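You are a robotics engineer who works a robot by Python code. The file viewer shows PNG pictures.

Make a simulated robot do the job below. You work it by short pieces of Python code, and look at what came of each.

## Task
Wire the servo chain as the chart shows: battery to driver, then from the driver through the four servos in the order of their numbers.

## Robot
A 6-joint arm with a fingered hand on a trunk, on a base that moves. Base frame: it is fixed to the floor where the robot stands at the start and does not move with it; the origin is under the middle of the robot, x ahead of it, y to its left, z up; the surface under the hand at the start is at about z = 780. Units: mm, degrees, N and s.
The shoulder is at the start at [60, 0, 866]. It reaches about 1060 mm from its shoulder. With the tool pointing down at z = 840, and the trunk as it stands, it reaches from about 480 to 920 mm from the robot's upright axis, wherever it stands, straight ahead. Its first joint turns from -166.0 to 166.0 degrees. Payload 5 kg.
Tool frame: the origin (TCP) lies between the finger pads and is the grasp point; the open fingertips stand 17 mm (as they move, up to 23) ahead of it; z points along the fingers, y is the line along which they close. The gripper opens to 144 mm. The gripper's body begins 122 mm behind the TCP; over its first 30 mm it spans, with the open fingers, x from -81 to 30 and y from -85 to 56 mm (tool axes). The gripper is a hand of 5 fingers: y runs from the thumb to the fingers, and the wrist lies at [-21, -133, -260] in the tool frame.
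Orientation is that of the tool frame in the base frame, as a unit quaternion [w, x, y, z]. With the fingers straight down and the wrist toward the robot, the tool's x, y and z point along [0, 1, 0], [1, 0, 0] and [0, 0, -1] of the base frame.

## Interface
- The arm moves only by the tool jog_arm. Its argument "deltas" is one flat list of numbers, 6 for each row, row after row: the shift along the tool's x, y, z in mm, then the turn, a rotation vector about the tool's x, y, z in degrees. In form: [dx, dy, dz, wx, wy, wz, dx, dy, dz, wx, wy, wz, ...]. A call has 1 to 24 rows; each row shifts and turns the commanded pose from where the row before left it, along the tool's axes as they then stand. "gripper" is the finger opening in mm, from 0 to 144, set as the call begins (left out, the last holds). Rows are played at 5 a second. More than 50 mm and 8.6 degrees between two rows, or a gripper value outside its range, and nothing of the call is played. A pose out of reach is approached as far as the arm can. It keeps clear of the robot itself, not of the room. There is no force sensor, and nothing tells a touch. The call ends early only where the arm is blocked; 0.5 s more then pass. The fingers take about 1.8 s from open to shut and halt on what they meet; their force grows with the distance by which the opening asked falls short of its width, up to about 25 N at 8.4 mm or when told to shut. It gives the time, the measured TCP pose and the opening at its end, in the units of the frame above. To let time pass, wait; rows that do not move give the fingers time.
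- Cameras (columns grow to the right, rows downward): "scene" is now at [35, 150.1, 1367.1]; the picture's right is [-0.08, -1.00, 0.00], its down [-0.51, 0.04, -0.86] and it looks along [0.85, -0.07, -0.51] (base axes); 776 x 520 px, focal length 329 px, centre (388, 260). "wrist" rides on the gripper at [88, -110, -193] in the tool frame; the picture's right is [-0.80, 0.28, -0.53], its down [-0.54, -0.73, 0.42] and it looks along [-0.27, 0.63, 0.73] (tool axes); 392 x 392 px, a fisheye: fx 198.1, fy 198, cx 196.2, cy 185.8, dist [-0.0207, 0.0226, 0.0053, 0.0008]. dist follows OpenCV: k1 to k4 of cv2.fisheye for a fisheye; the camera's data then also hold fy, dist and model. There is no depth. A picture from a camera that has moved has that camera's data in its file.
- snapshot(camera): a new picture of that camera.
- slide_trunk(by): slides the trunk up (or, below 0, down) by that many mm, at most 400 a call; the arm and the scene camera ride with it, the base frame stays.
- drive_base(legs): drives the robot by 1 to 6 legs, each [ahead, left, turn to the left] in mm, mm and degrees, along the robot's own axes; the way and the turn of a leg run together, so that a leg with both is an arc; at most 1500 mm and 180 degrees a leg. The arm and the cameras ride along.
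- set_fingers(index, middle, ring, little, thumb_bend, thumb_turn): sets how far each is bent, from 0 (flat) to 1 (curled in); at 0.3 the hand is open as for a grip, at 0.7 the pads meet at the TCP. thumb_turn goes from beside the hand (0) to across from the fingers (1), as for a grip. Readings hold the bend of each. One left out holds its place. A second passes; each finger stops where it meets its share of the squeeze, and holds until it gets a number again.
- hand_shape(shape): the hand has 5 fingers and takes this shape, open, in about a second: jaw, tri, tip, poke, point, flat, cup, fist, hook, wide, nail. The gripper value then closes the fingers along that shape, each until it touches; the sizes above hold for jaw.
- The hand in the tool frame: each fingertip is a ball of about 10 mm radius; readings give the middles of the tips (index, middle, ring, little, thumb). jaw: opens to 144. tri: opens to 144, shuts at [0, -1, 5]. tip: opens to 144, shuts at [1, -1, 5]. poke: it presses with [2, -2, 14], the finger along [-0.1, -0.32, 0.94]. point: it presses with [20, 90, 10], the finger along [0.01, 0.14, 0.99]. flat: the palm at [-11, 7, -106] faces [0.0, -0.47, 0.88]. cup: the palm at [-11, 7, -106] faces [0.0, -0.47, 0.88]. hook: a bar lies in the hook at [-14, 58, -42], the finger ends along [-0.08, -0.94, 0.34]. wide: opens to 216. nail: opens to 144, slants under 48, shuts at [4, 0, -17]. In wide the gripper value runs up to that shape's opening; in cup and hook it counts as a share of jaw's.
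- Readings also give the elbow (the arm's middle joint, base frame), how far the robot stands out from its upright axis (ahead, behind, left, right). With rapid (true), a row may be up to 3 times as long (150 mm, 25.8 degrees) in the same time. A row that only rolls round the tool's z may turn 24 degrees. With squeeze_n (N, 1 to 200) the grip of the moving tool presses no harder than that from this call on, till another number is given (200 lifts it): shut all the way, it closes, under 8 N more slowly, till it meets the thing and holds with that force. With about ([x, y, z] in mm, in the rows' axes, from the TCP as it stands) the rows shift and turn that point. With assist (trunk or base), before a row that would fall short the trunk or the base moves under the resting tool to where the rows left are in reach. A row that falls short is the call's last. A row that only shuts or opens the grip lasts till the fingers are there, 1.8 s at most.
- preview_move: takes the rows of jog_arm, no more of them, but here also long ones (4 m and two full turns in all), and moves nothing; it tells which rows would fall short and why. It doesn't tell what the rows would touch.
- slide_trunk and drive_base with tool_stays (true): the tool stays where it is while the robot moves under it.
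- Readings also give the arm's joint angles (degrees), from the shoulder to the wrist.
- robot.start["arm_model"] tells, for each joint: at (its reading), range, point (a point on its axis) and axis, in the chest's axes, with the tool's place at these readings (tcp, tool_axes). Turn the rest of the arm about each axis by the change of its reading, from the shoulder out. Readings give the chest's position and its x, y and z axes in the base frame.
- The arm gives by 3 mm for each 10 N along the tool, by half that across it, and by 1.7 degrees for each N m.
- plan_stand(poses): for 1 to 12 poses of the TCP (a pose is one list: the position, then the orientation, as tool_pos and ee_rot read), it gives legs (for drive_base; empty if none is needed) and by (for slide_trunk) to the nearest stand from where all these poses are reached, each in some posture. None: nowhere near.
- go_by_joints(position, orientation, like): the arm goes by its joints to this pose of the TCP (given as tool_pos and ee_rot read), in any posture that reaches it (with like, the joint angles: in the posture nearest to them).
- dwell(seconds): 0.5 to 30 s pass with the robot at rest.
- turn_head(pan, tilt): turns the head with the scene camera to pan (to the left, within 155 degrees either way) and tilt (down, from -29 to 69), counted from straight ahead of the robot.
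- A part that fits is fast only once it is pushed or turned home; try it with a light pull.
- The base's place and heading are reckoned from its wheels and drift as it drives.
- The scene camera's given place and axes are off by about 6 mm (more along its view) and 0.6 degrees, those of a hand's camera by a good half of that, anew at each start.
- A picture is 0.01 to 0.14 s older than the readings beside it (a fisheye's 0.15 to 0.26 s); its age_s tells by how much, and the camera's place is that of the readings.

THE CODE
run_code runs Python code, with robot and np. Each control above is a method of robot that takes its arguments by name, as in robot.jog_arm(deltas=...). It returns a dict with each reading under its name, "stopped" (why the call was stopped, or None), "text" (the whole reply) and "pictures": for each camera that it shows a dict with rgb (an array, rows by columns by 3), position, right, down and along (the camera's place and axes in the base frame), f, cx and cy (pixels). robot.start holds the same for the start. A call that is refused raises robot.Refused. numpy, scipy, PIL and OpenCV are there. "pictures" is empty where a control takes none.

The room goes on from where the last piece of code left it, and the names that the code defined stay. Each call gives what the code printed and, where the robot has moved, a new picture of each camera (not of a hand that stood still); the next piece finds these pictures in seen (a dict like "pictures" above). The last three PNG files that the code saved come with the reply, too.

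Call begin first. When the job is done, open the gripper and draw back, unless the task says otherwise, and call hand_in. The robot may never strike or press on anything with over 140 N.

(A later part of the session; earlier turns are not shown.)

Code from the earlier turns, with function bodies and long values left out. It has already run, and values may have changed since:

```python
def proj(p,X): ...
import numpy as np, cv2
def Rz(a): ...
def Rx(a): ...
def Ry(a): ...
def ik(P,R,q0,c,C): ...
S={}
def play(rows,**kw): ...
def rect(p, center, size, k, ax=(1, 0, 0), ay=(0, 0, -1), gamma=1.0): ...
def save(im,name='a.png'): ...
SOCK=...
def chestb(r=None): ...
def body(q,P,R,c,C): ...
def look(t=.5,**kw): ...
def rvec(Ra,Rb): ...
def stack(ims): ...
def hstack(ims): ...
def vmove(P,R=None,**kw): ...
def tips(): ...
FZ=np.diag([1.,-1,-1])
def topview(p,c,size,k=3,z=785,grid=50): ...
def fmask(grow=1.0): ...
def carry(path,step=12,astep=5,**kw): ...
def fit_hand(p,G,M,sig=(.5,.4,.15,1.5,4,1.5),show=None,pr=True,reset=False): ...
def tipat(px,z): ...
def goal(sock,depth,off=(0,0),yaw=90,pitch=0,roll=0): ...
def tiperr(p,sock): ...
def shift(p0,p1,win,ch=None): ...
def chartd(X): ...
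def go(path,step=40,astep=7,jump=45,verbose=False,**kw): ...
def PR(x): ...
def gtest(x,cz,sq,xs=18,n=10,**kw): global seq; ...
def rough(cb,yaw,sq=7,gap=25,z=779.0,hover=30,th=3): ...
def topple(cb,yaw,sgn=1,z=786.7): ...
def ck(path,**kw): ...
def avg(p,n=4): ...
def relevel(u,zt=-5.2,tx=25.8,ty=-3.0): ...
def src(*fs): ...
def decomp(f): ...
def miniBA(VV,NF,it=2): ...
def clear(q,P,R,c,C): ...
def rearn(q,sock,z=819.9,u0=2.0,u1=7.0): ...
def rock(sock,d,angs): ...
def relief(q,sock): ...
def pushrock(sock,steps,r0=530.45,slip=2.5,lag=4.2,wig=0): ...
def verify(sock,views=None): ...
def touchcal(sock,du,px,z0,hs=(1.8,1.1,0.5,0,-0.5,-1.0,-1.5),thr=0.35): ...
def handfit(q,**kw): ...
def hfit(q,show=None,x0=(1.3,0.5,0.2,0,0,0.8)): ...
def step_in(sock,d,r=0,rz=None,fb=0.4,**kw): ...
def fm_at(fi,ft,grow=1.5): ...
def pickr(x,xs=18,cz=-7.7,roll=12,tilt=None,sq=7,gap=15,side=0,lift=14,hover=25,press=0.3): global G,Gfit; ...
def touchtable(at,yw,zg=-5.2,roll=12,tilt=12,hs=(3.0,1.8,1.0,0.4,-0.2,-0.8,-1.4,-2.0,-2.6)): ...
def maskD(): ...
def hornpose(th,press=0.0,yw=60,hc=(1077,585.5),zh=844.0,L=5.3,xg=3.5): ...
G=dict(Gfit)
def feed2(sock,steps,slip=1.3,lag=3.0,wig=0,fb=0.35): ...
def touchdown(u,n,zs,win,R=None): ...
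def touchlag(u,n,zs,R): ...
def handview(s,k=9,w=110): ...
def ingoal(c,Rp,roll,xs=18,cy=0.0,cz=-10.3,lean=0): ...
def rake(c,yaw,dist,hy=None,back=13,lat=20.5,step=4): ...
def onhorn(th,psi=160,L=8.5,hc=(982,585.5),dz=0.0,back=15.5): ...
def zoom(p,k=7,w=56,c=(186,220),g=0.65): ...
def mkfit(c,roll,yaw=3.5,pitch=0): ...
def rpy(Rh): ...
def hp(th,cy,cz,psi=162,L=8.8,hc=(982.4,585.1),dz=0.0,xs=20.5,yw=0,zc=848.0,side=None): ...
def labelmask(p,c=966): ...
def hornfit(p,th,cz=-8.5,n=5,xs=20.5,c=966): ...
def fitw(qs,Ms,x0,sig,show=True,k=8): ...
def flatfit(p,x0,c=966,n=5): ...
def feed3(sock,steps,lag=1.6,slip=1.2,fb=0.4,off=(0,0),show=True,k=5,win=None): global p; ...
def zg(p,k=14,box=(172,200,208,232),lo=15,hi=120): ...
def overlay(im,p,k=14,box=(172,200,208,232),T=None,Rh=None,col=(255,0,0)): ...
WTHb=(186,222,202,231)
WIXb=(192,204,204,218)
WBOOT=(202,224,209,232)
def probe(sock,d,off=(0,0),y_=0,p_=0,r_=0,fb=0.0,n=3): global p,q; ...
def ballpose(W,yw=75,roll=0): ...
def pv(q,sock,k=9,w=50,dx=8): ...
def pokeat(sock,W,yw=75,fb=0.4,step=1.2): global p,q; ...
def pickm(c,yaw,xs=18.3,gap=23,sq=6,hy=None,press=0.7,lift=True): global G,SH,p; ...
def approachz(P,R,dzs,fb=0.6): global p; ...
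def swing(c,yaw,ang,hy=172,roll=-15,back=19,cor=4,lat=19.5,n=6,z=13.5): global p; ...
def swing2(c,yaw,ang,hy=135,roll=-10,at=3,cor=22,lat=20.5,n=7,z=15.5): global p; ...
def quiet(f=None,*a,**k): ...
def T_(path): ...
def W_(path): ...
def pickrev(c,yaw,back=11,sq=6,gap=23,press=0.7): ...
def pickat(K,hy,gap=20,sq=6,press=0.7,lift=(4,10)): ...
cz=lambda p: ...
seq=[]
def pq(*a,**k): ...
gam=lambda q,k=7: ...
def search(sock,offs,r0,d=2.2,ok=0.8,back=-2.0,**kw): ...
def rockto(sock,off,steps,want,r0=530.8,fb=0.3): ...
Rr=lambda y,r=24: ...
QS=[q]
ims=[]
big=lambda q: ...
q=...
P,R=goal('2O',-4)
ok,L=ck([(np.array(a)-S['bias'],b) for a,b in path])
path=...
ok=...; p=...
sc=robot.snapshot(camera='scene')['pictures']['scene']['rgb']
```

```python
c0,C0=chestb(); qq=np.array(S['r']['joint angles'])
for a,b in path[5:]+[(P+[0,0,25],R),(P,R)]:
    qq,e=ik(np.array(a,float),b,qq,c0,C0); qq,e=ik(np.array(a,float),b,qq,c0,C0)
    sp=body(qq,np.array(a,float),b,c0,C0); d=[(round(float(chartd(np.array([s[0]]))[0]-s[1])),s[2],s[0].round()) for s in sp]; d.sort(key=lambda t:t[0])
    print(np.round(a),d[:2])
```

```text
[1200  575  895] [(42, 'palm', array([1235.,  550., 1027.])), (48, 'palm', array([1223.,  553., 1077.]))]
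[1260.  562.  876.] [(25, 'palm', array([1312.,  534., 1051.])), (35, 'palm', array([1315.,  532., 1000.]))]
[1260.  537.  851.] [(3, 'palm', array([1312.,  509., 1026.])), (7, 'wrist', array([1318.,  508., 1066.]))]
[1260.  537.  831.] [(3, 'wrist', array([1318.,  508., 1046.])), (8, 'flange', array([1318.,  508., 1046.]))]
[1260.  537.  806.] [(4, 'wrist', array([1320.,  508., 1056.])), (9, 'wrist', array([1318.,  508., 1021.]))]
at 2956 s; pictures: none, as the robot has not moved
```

```python
G['R']=Rx(-40)@FZ@Rz(7)@Ry(-2.5)
P,R=goal('2O',-4)
qq=np.array(S['r']['joint angles'])
for a,b in [(P+[0,20,70],R),(P+[0,1,45],R),(P+[0,0,25],R),(P,R)]:
    for i in range(3): qq,e=ik(np.array(a,float),b,qq,c0,C0)
    sp=body(qq,np.array(a,float),b,c0,C0); d=[(round(float(chartd(np.array([s[0]]))[0]-s[1])),s[2],s[0].round()) for s in sp]; d.sort(key=lambda t:t[0])
    print(np.round(a),d[:1])
with quiet(): ok=carry([((1200,575,895),Rr(87,30)),(P+[0,20,70],R)],step=8,astep=3); p=look()
print(ok,tips(),(p['Pv']-P).round(1),rvec(p['Rv'],R).round(2),p['nf'],(p['Pv']-S['cmd'][0]).round(1))
q=avg(p,5); save(big(q),'a.png')
```

```text
[1260.  557.  877.] [(27, 'palm', array([1312.,  537., 1053.]))]
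[1260.  538.  852.] [(10, 'palm', array([1312.,  518., 1028.]))]
[1260.  537.  832.] [(12, 'wrist', array([1318.,  517., 1048.]))]
[1260.  537.  807.] [(15, 'wrist', array([1320.,  519., 1058.]))]
True ([5.4, 13.6, -16.2], [3.9, -14.8, -17.5], 6.7) [ 0.2 21.3 69.8] [0.23 0.04 0.85] 4 [-2.   5.1  3.9]
at 2961 s; pictures: scene, wrist, a.png
```

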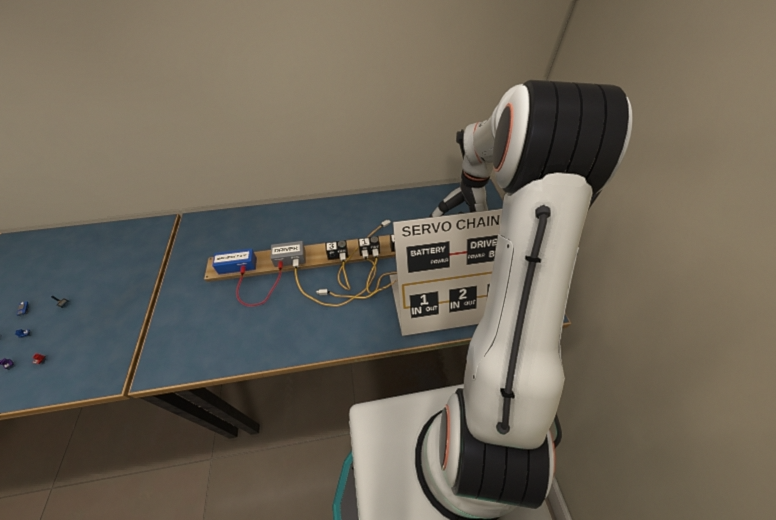

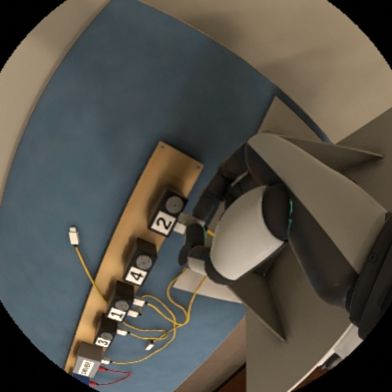

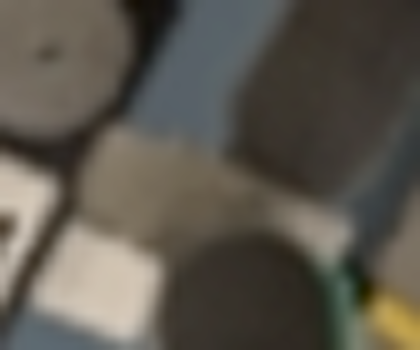

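```python
S['bias']=p['Pv']-S['cmd'][0]
ims=[]
for dn,dz in ((0,48),(-1,32),(-1,18),(-0.5,8),(0,0)):
    with quiet(): vmove(P+[0,dn,dz],R,step=4,astep=2); p=look()
    e=p['Pv']-P-[0,dn,dz]; print(dz,e.round(2),rvec(p['Rv'],R).round(2),p['nf'],tips())
    q=avg(p,3); ims.append(big(q))
    if np.abs(e).max()>2.5: break
    S['bias']=S['bias']+0.7*np.clip(e,-2,2)
save(stack([hstack(ims[:3]),hstack(ims[3:])]) if len(ims)>3 else hstack(ims),'a.png')
```

```text
48 [0.18 0.48 0.22] [ 0.23 -0.03  0.86] 4 ([5.4, 13.6, -16.2], [3.9, -14.8, -17.5], 6.7)
32 [-0.4  -0.18 -0.81] [0.16 0.02 0.84] 4 ([5.4, 13.6, -16.2], [3.9, -14.8, -17.5], 6.9)
18 [0.47 0.31 0.14] [0.31 0.02 0.85] 4 ([5.4, 13.6, -16.2], [3.9, -14.8, -17.5], 6.9)
8 [-0.71 -0.17  0.68] [0.23 0.05 0.87] 4 ([4.8, 14.0, -15.7], [3.9, -14.8, -17.5], 6.7)
0 [ 0.23 -0.13 -0.52] [0.2  0.1  0.82] 3 ([4.8, 14.0, -15.7], [3.9, -14.8, -17.5], 6.7)
at 2969 s; pictures: scene, wrist, a.png
```

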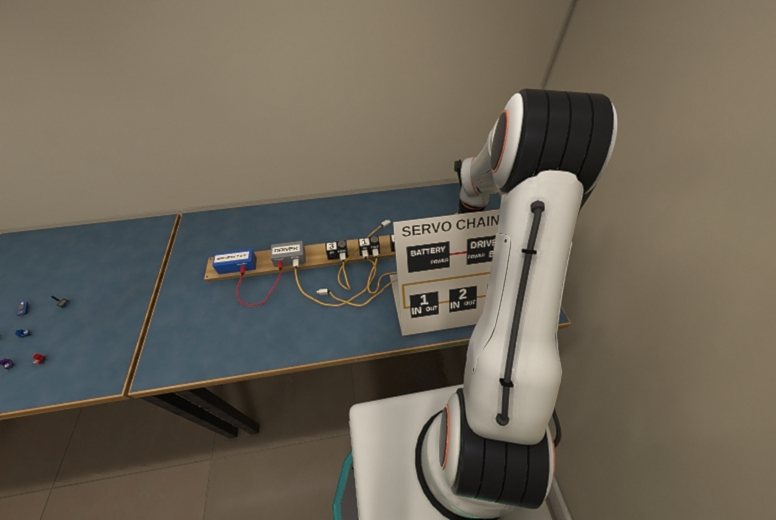

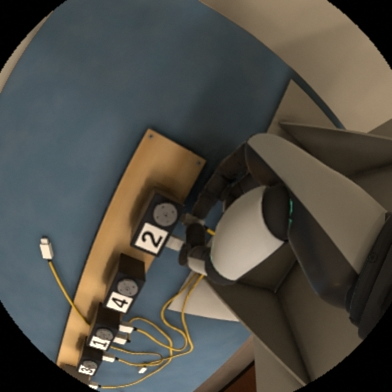

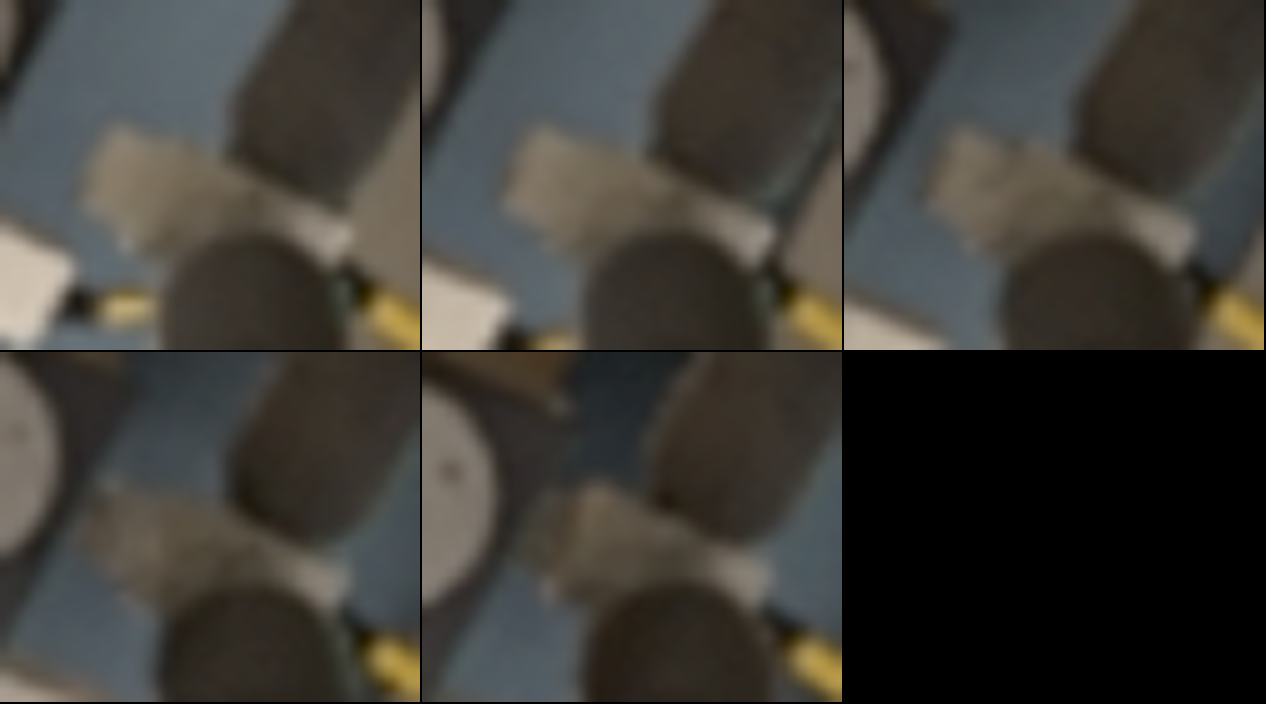

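```python
q=avg(p,8); ref=q
k=10
im=rect(q,(1255,552,819),(80,60),k,ay=(0,-1,0),gamma=0.55)
for u in (1229,1243,1259,1273): cv2.line(im,(int((u-1215)*k),0),(int((u-1215)*k),600),(0,255,0),1)
for n in (568,546,535): cv2.line(im,(0,int((582-n)*k)),(800,int((582-n)*k)),(255,255,0),1)
im2=rect(q,(1255,585,845),(80,40),k,ay=(0,-1,0),gamma=0.7); cv2.circle(im2,(int((1267.4-1215)*k),int((605-585.1)*k)),115,(0,255,0),1)
save(stack([im2,im]),'a.png')
print(tiperr(p,'2O').round(2),relief(q,'2O').round(2),WBOOT,WTHb,WIXb)
src(shift)
```

```text
[-0.15 -4.07 -0.43] 525.94 (202, 224, 209, 232) (186, 222, 202, 231) (192, 204, 204, 218)
def shift (p0, p1, win, ch=None) :
    _=win; x0=_0; y0=_1; x1=_2; y1=_3; if_true ch ->L34; ch; L34:<<return np.log((gray(p)+15))>>; f=<return np.log((gray(p)+15))>; a=gaussian_filter(f(p0),0.7); b=gaussian_filter(f(p1),0.7).astype(np.float32); _=np.gradient(a); gy=_0; gx=_1; _=np.mgrid[(y0:y1,x0:x1)]; Y=_0; X=_1; sl=np.s_[(y0:y1,x0:x1)]; A_=np.stack([a[sl].ravel(),np.ones(X.size),gx[sl].ravel(),gy[sl].ravel(),(X-X.mean()).ravel(),(Y-Y.mean()).ravel()],1); d=np.zeros(2); L702:<range(15)>; i=next(range(15)) else L1114; y=cv2.remap(b,(X+d[0]).astype(np.float32),(Y+d[1]).astype(np.float32),cv2.INTER_CUBIC).ravel(); co=np.linalg.lstsq(A_,y,rcond=None)[0]; d=(d+=np.clip((-co[2:4]/max(co[0],0.3)),-0.5,0.5)); goto L702; L1114:; return d
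at 2969 s; pictures: a.png
```

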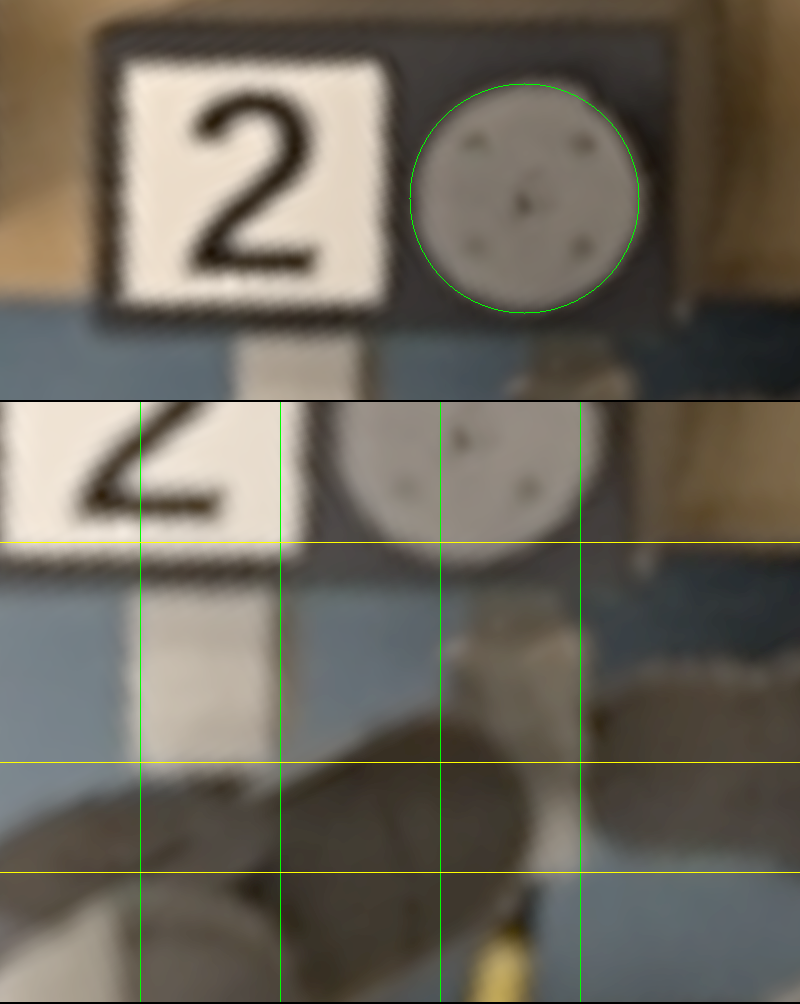

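```python
S['off']=(0,0)
off=search('2O',[(-0.5,-0.5),(-0.6,-1.4),(-0.4,0.4)],530.0+0.2,d=2.0,ok=0.7)
q=avg(seq[-1],4); save(hstack([big(ref),big(q)]),'a.png')
```

```text
(-0.5, -0.5) pre [-0.58 -0.84 -0.75] r0 529.65 mid [-0.5   0.41 -0.78] tip [-1.11  2.32 -0.31] real 1.36 boot [0.08 0.82] 7.0
at 2975 s; pictures: scene, wrist, a.png
```

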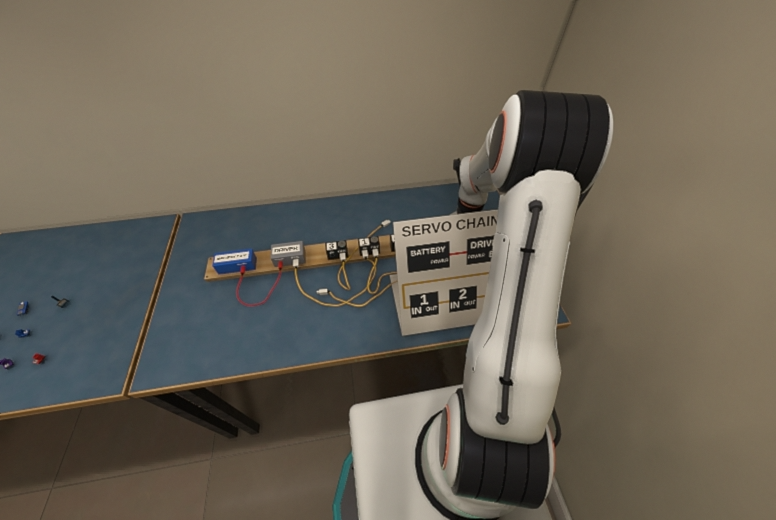

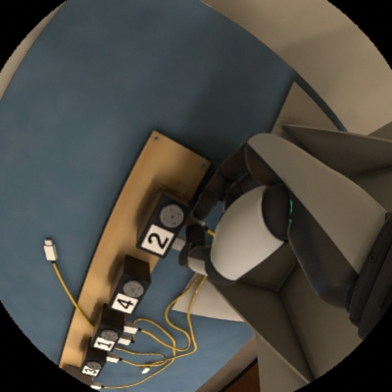

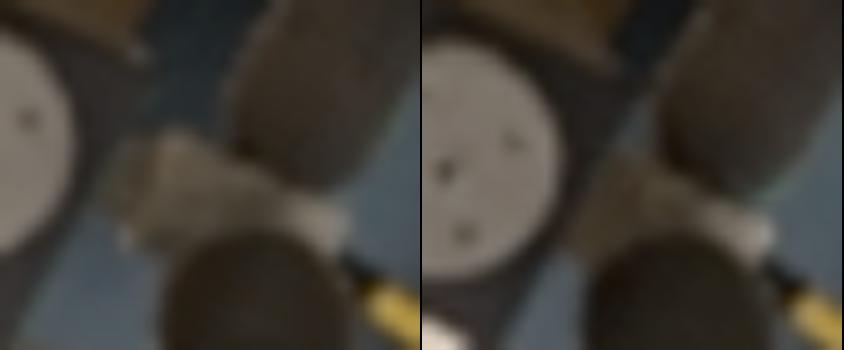

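```python
ims=[]
for d,r_ in ((2.8,0),(3.5,1.5),(3.8,-1.5)):
    e=pq('2O',d,off=off,r_=r_,fb=0.3); q=avg(seq[-1],5); print('  real',(relief(q,'2O')-529.7).round(2)); ims.append(pv(q,'2O',dx=0,w=40))
save(hstack([pv(ref,'2O',dx=0,w=40)]+ims),'a.png')
```

```text
(2.8, (-0.5, -0.5), 0, 0, 0) tip [-0.99  2.91 -0.32] rot [0.2 0.1 0.8] th [-0.12  0.44] ix [0.39 0.74] boot [0.19 0.81] gap 7.0
  real 2.11
(3.5, (-0.5, -0.5), 0, 0, 1.5) tip [-0.68  3.4  -0.5 ] rot [0.4 0.2 0.8] th [0.14 0.47] ix [0.67 0.64] boot [0.35 0.97] gap 7.0
  real 2.36
(3.8, (-0.5, -0.5), 0, 0, -1.5) tip [-0.51  3.28 -0.65] rot [0.1 0.2 0.8] th [-0.08  0.46] ix [0.78 0.78] boot [0.27 0.96] gap 7.0
  real 2.36
at 2979 s; pictures: scene, wrist, a.png
```

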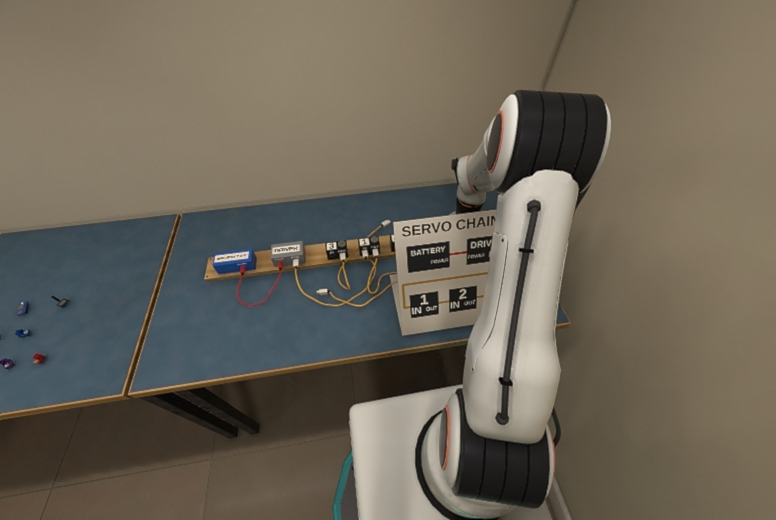

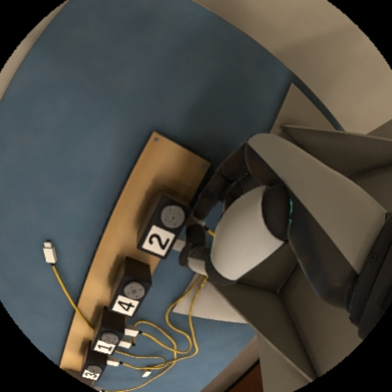

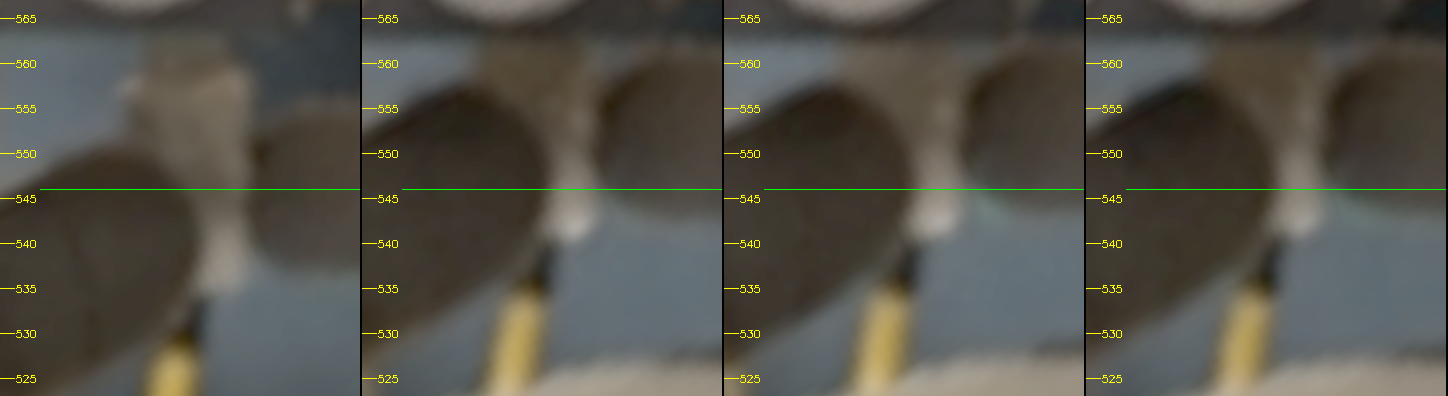

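```python
ims=[]
for d,r_ in ((4.5,1.0),(5.1,-1.5),(5.7,1.0),(6.2,-1)):
    e=pq('2O',d,off=off,r_=r_,fb=0.3); q=avg(seq[-1],5); dep=relief(q,'2O')-529.7; print('  real',dep.round(2)); ims.append(pv(q,'2O',dx=0,w=40))
    if dep>3.7 or e[1]-dep>2.0: break
save(hstack(ims),'a.png')
```

```text
(4.5, (-0.5, -0.5), 0, 0, 1.0) tip [-0.72  3.47 -1.18] rot [0.4 0.2 0.6] th [-0.08  0.28] ix [0.79 0.69] boot [0.56 1.06] gap 7.0
  real 2.61
(5.1, (-0.5, -0.5), 0, 0, -1.5) tip [-0.3   3.85 -1.34] rot [0.3 0.4 0.6] th [0.15 0.76] ix [0.8  0.71] boot [0.67 1.16] gap 6.9
  real 2.49
(5.7, (-0.5, -0.5), 0, 0, 1.0) tip [-0.37  4.31 -0.15] rot [ 0.4 -0.   0.8] th [0.02 0.16] ix [0.67 0.53] boot [0.8  1.27] gap 6.9
  real 2.24
at 2982 s; pictures: scene, wrist, a.png
```

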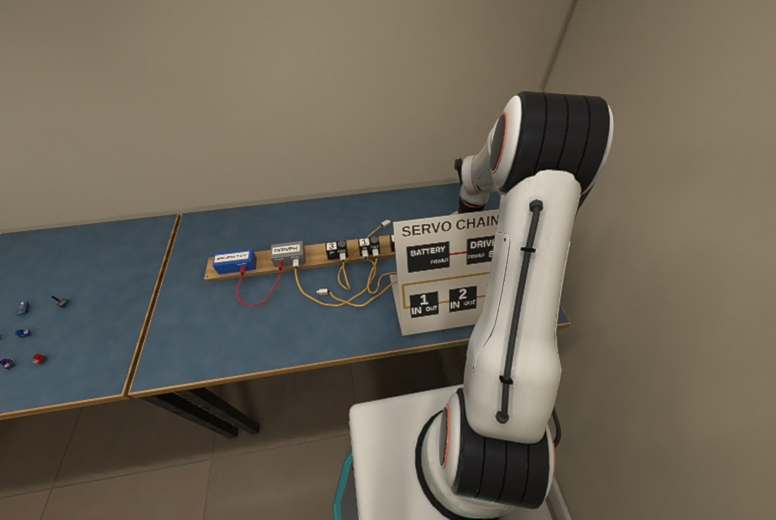

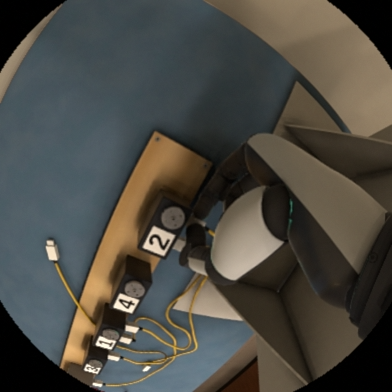

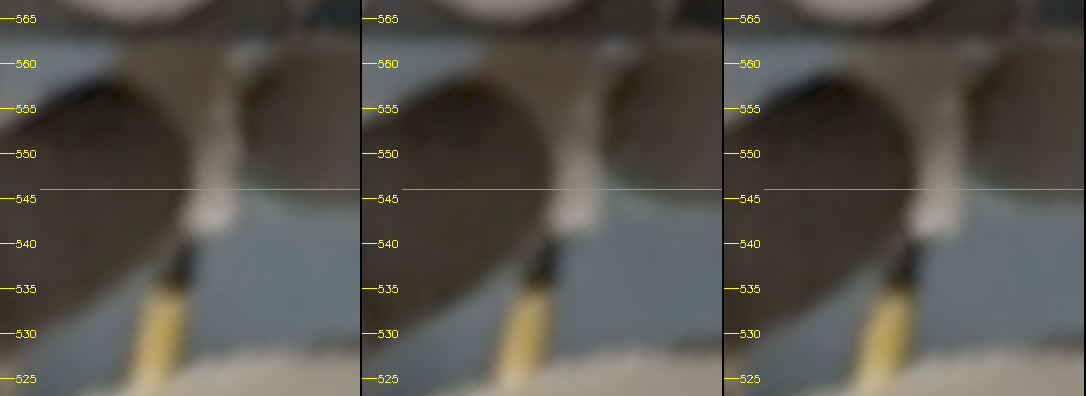

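```python
e=pq('2O',3.6,off=off)
Pg,Rg=goal('2O',3.6,off=off); yh=Rg[:,1]; zh=Rg[:,2]
ims=[]
def snapv(nm,sock='2O'):
    global p,q
    p=look(); q=avg(p,4); ims.append(pv(q,sock,dx=0,w=40)); print(nm,(p['Pv']-Pg).round(2),rvec(p['Rv'],Rg).round(1),tips())
play([[0]*6],gripper=0,squeeze_n=4); play([[0]*6],gripper=14,squeeze_n=4); snapv('14')
with quiet(): vmove(Pg-1.2*yh,Rg,step=1.2)
play([[0]*6],gripper=20,squeeze_n=4); snapv('20')
with quiet(): vmove(Pg-1.2*yh+[0,-5,0],Rg,step=1.5)
snapv('back5')
save(hstack(ims),'a.png')
```

```text
(3.6, (-0.5, -0.5), 0, 0, 0) tip [-0.6   3.66 -0.93] rot [0.3 0.3 0.7] th [-0.15  0.38] ix [0.63 0.51] boot [0.46 1.29] gap 6.9
14 [ 0.26 -0.04 -0.44] [0.3 0.3 0.7] ([4.2, 16.6, -15.3], [3.1, -17.9, -17.2], 13.4)
20 [-0.61  0.04 -0.06] [0.3 0.3 0.7] ([4.5, 21.4, -15.3], [2.9, -21.1, -17.9], 18.9)
back5 [-0.36 -4.09  0.46] [0.2 0.2 0.7] ([4.5, 21.4, -15.3], [1.9, -21.5, -16.5], 18.8)
at 2990 s; pictures: scene, wrist, a.png
```

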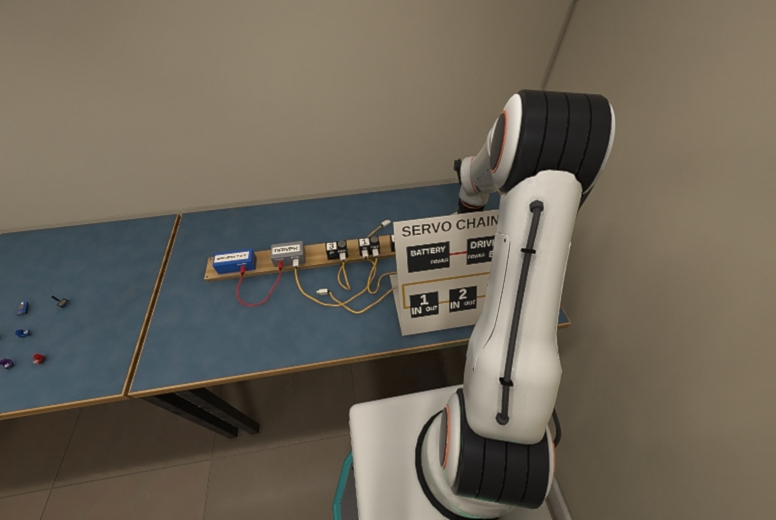

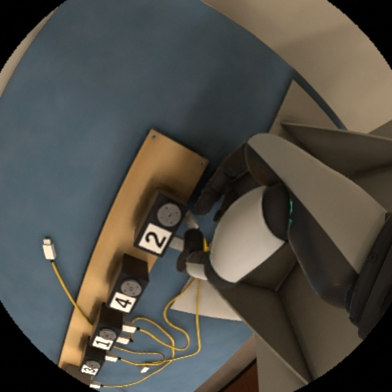

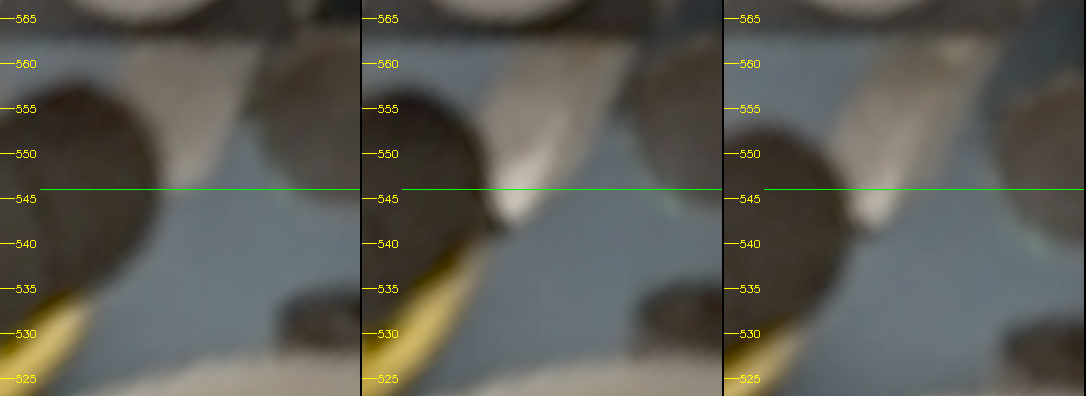

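```python
q=avg(p,8)
k=9
im=rect(q,(1255,540,814),(90,80),k,ay=(0,-1,0),gamma=0.55)
for u in (1229,1243,1259,1273): cv2.line(im,(int((u-1210)*k),0),(int((u-1210)*k),40),(0,255,0),1)
save(im,'a.png')
save(topview(p,(1100,500),(400,220),k=2.5,z=790),'b.png')
```

```text
at 2990 s; pictures: a.png, b.png
```

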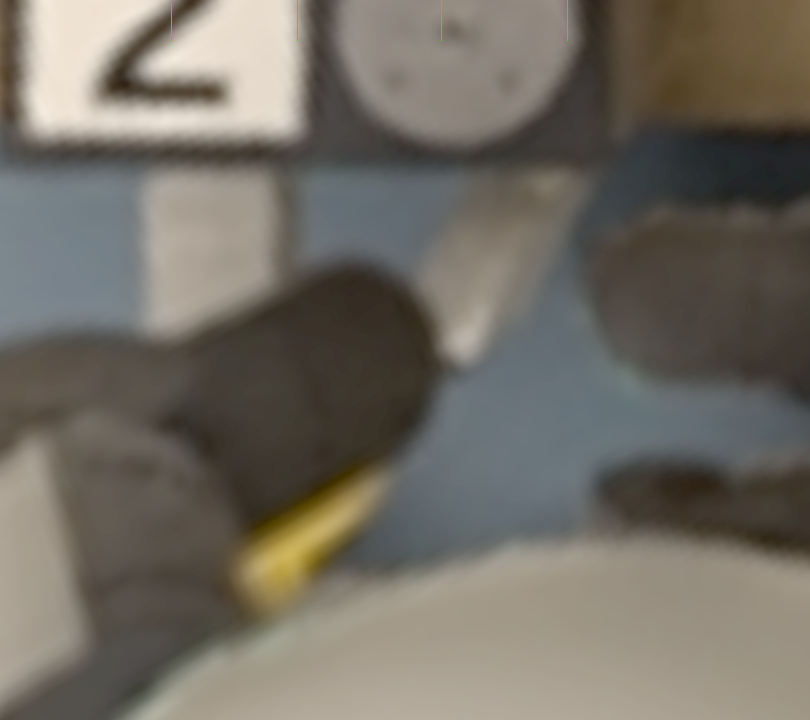

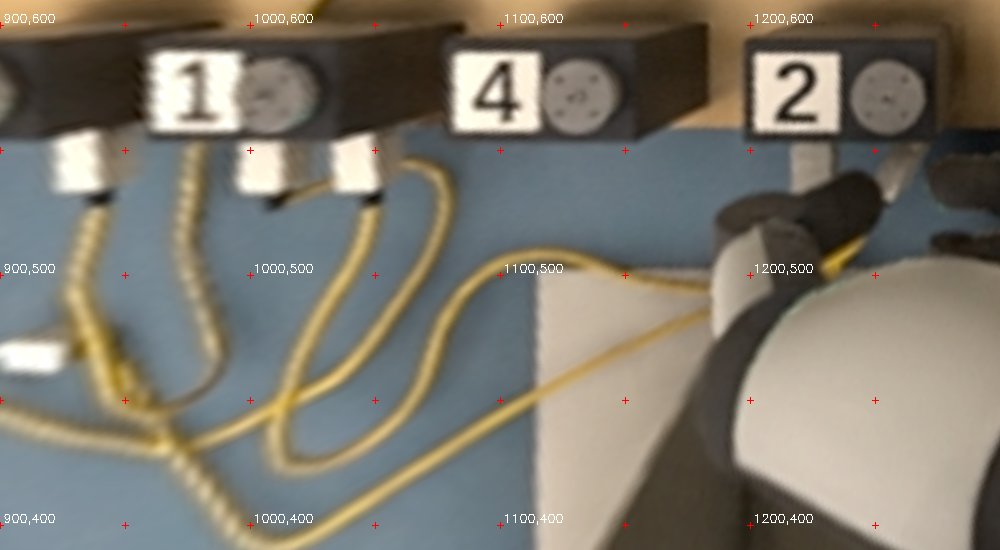

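```python
M=fmask(1.5)
mm=np.zeros((392,392),np.uint8); cv2.fillPoly(mm,[proj(q,[[1220,568,838],[1282,568,838],[1282,603,838],[1220,603,838]]).astype(np.int32)],1); M=M|(mm>0)
sh=[]
for r0_ in (-45,0,45,80):
    x,s_=fitw([q],[M],(1269,562,815,65,0,r0_),(4,4,2,15,10,30)); sh.append(s_[0])
    c_,Rp_=PR(x); print('   in hand',(p['Rv'].T@(c_-p['Pv'])).round(1),rpy(p['Rv'].T@Rp_).round(1))
save(stack(sh),'f.png')
```

```text
[1267.94  558.53  815.11   57.76  -33.46  -24.75] cost 300.9 327
   in hand [ 19.   -0.3 -11.5] [ 64.4 -38.2 -22.3]
[1269.52  559.9   813.25   50.22   -8.77  -18.86] cost 359.0 352
   in hand [ 20.6   1.9 -11. ] [ 61.2 -35.1   1.4]
[1268.2   560.03  818.2    69.34  -32.81   56.86] cost 296.8 317
   in hand [ 20.4  -2.2 -13.9] [ -7.1  19.4 -32.9]
[1271.12  560.61  816.55   53.74   -0.57   77.05] cost 245.2 321
   in hand [ 21.4   1.  -14.5] [-38.5  -3.7 -29.9]
at 2990 s; pictures: f.png
```

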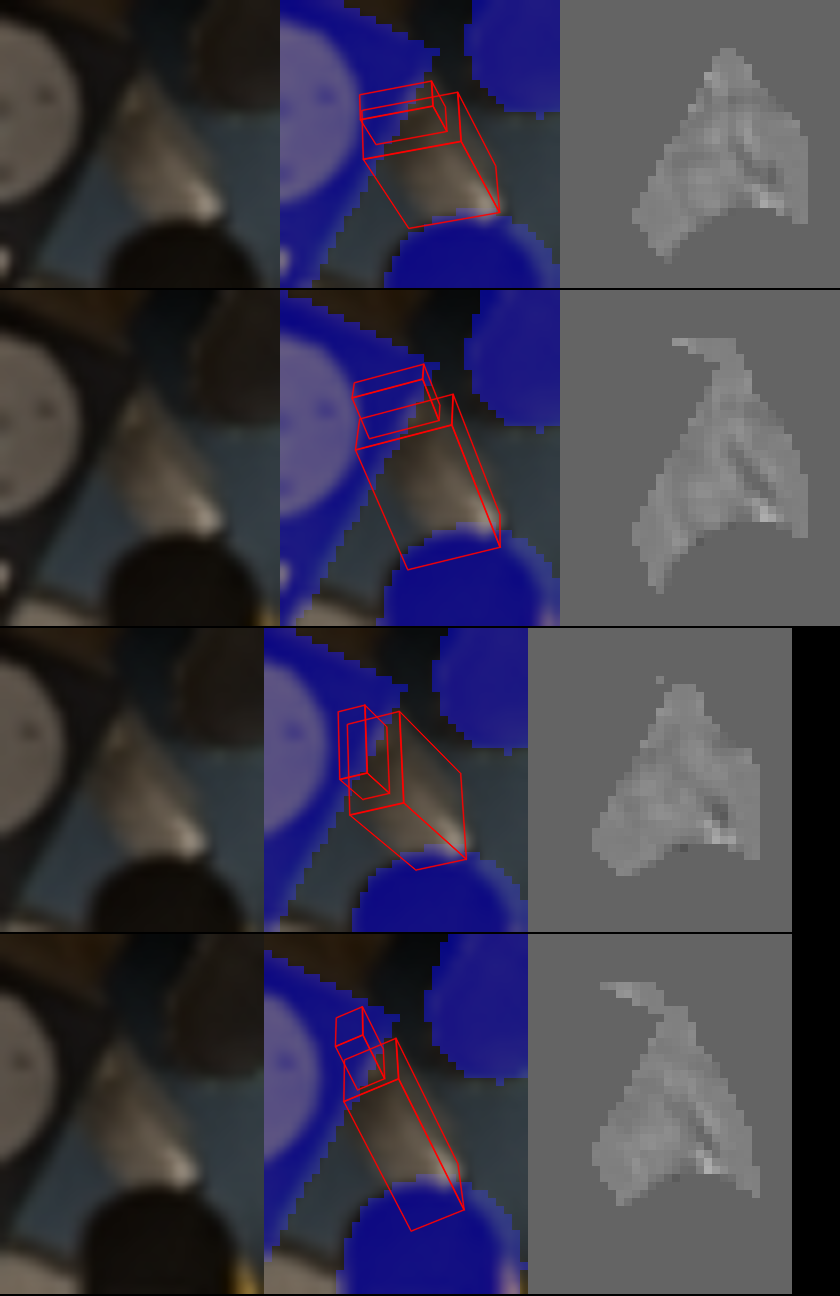

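```python
ims=[]
with quiet(): vmove(Pg-1.2*yh+[-1,1.0,0],Rg,step=1.5)
snapv('fwd')
play([[0]*6],gripper=0,squeeze_n=2.5); snapv('2.5')
play([[0]*6],gripper=0,squeeze_n=6); snapv('6')
save(hstack(ims),'a.png')
```

```text
fwd [-1.47  1.38  0.22] [0.3 0.3 0.7] ([4.5, 21.4, -15.3], [1.9, -21.5, -16.5], 18.8)
2.5 [-1.48  1.4   0.21] [0.3 0.3 0.7] ([4.7, 6.7, -16.0], [3.1, -10.9, -17.9], 0.0)
6 [-1.49  1.37  0.15] [0.3 0.3 0.7] ([6.0, 5.7, -15.6], [3.1, -10.9, -17.9], 0.0)
at 2995 s; pictures: scene, wrist, a.png
```

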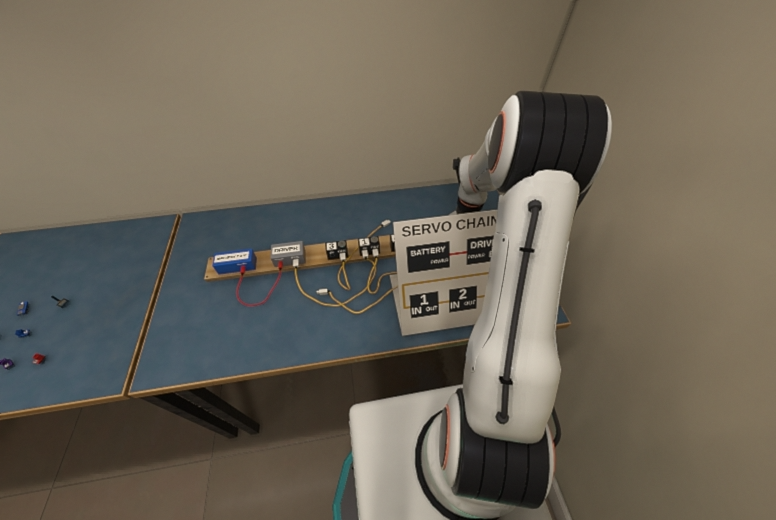

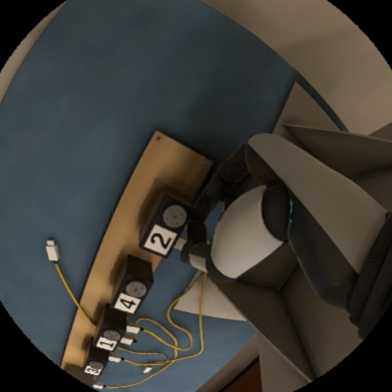

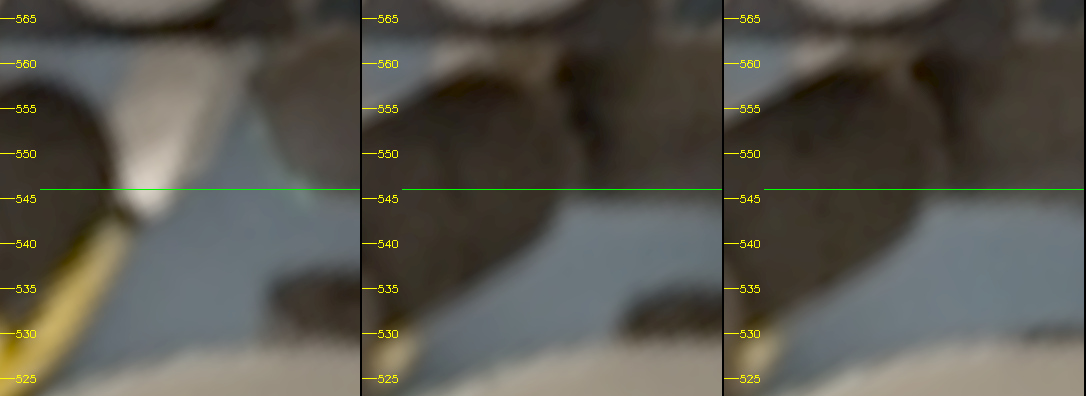

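```python
with quiet():
    vmove(Pg+[0,-2,12],Rg,step=3); vmove(Pg+[0,0,45],Rg,step=5); vmove(Pg+[10,25,75],Rg,step=8)
    play([[0]*6],gripper=23,squeeze_n=200)
    ok=go([(np.array([1310,600,885.])-S['bias'],Rr(110,10)),(np.array([1325,590,880.])-S['bias'],Rr(125,0))],step=10,astep=4); p=look()
print(ok,p['Pv'].round(1),p['nf'])
q=avg(p,6)
save(topview(q,(1240,535),(140,110),k=7,z=795),'a.png')
```

```text
True [1324.7  591.2  879.7] 2
at 3005 s; pictures: scene, wrist, a.png
```

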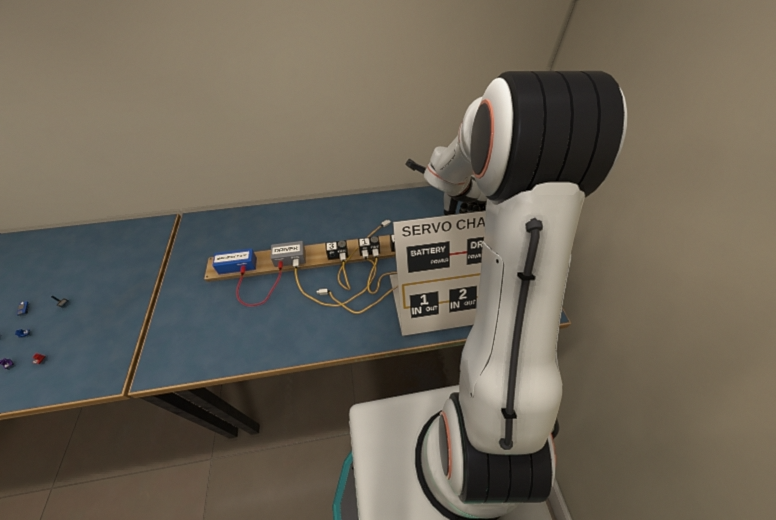

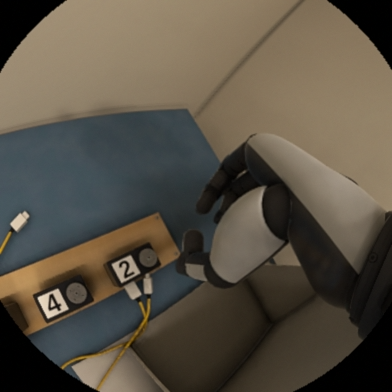

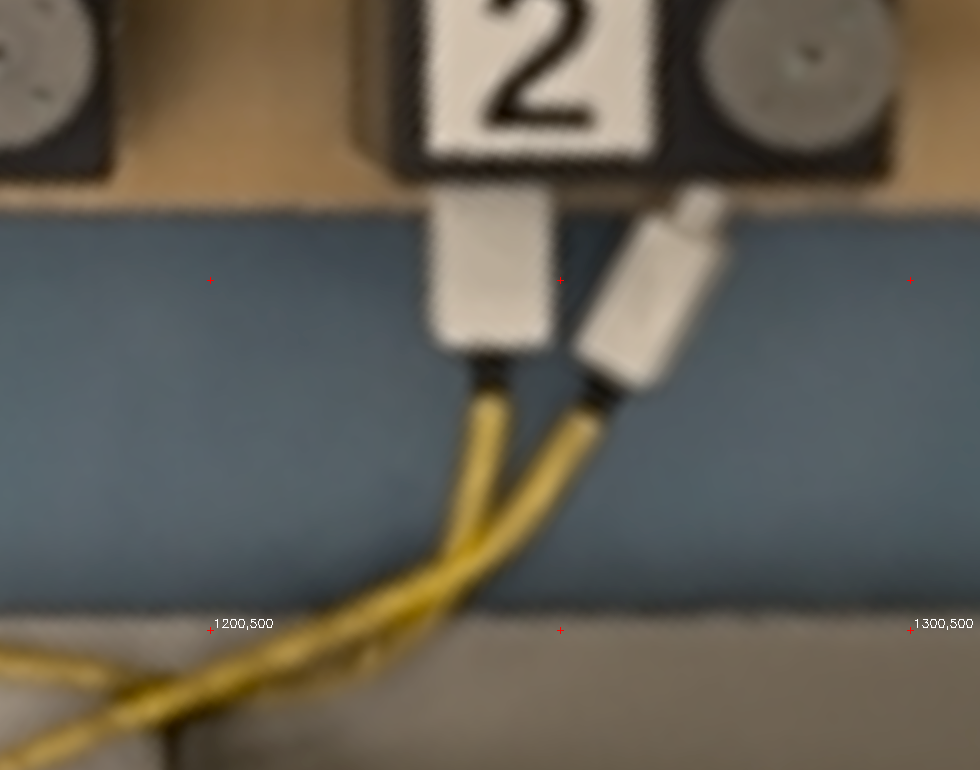

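```python
pa=q
with quiet():
    ok=go([(np.array([1345,590,875.])-S['bias'],Rr(100,22))],step=10,astep=4); p=look()
pb=avg(p,6); print(ok,p['nf'],p['position'].round(),pa['position'].round())
def servomask(q,c):
    mm=np.zeros((392,392),np.uint8); cv2.fillPoly(mm,[proj(q,[[c-31,568,838],[c+31,568,838],[c+31,603,838],[c-31,603,838]]).astype(np.int32)],1); return mm>0
def plugmask(q,sock):
    u=SOCK[sock][0]; pts=proj(q,[[u+a,n,816+b] for a in (-8,8) for b in (-5,5) for n in (544,568)]).astype(np.int32)
    mm=np.zeros((392,392),np.uint8); cv2.fillConvexPoly(mm,cv2.convexHull(pts),1); return mm>0
sh=[]
for r0_ in (-45,0,45,90):
    x,s_=fitw([pa,pb],[fmask(2)|servomask(t,1251)|plugmask(t,'2I') for t in (pa,pb)],(1267,557,797,62,0,r0_),(4,4,10,10,15,30),k=6); sh.append(hstack(s_))
save(stack(sh),'f.png')
save(hstack([topview(t,(1255,540),(70,70),k=7,z=795) for t in (pa,pb)]),'a.png')
```

```text
True 2 [1301.  670. 1093.] [1187.  597. 1072.]
[1267.98  556.75  801.37   60.34    4.72  -55.56] cost 812.4 748
[1265.37  557.89  795.72   61.39    1.65   18.73] cost 854.9 631
[1267.33  557.27  796.8    62.44   -1.04   56.48] cost 469.9 611
[1267.62  557.33  797.54   55.64   10.22   88.8 ] cost 1011.7 583
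at 3008 s; pictures: scene, wrist, f.png, a.png
```

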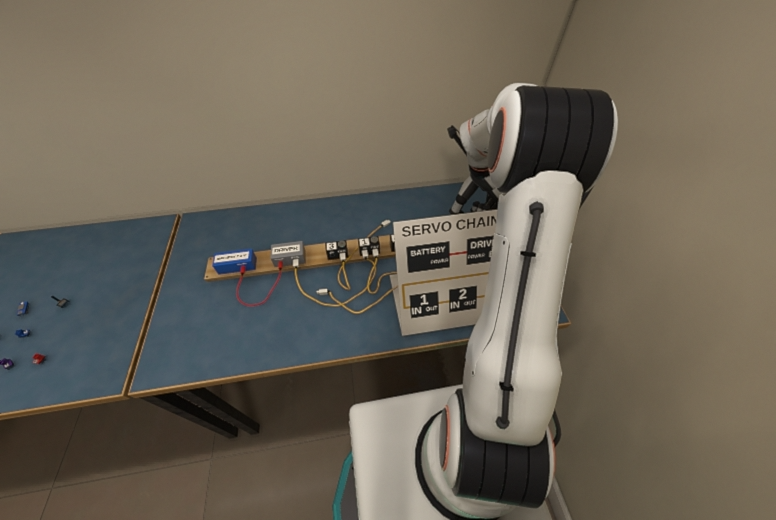

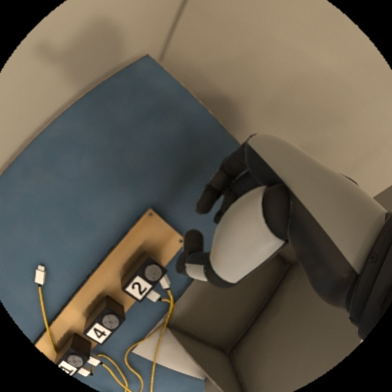

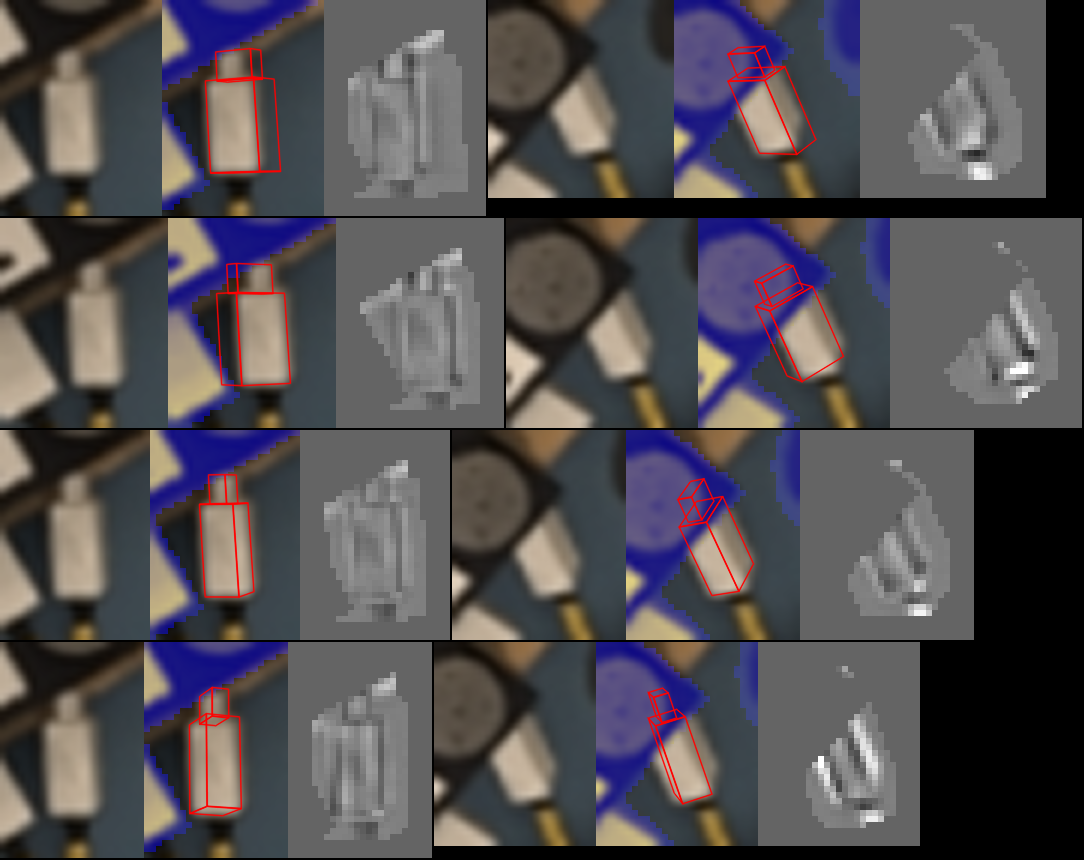

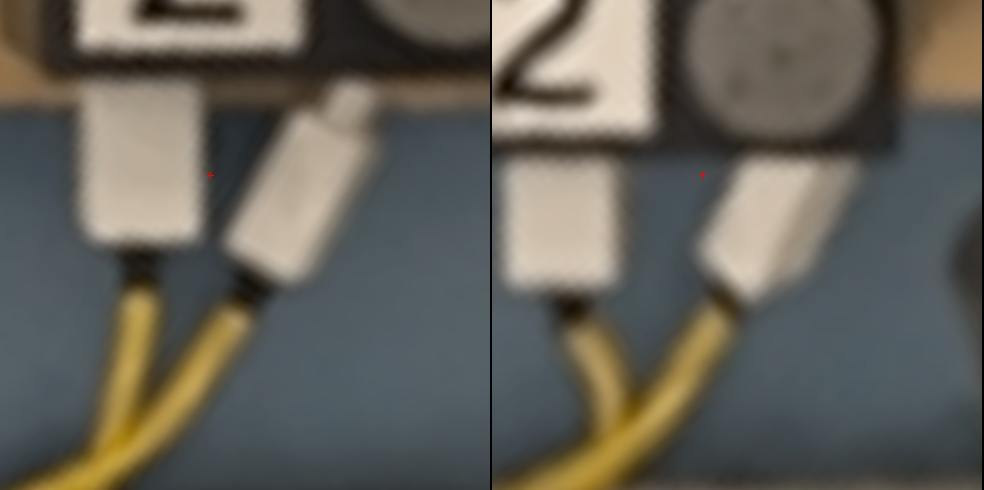

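```python
with quiet():
    ok=go([(np.array(a)-S['bias'],b) for a,b in [((1300,610,900),Rr(110,0)),((1100,610,910),Rr(120,0)),((960,540,900),Rr(140,0)),((935,475,850),Rr(160,0))]],step=25,astep=6); p=look()
print(ok,p['Pv'].round(1),p['nf'])
q=avg(p,4)
save(topview(q,(960,480),(280,200),k=3.5,z=785),'a.png')
```

```text
True [935.8 470.9 849.7] 8
at 3016 s; pictures: scene, wrist, a.png
```

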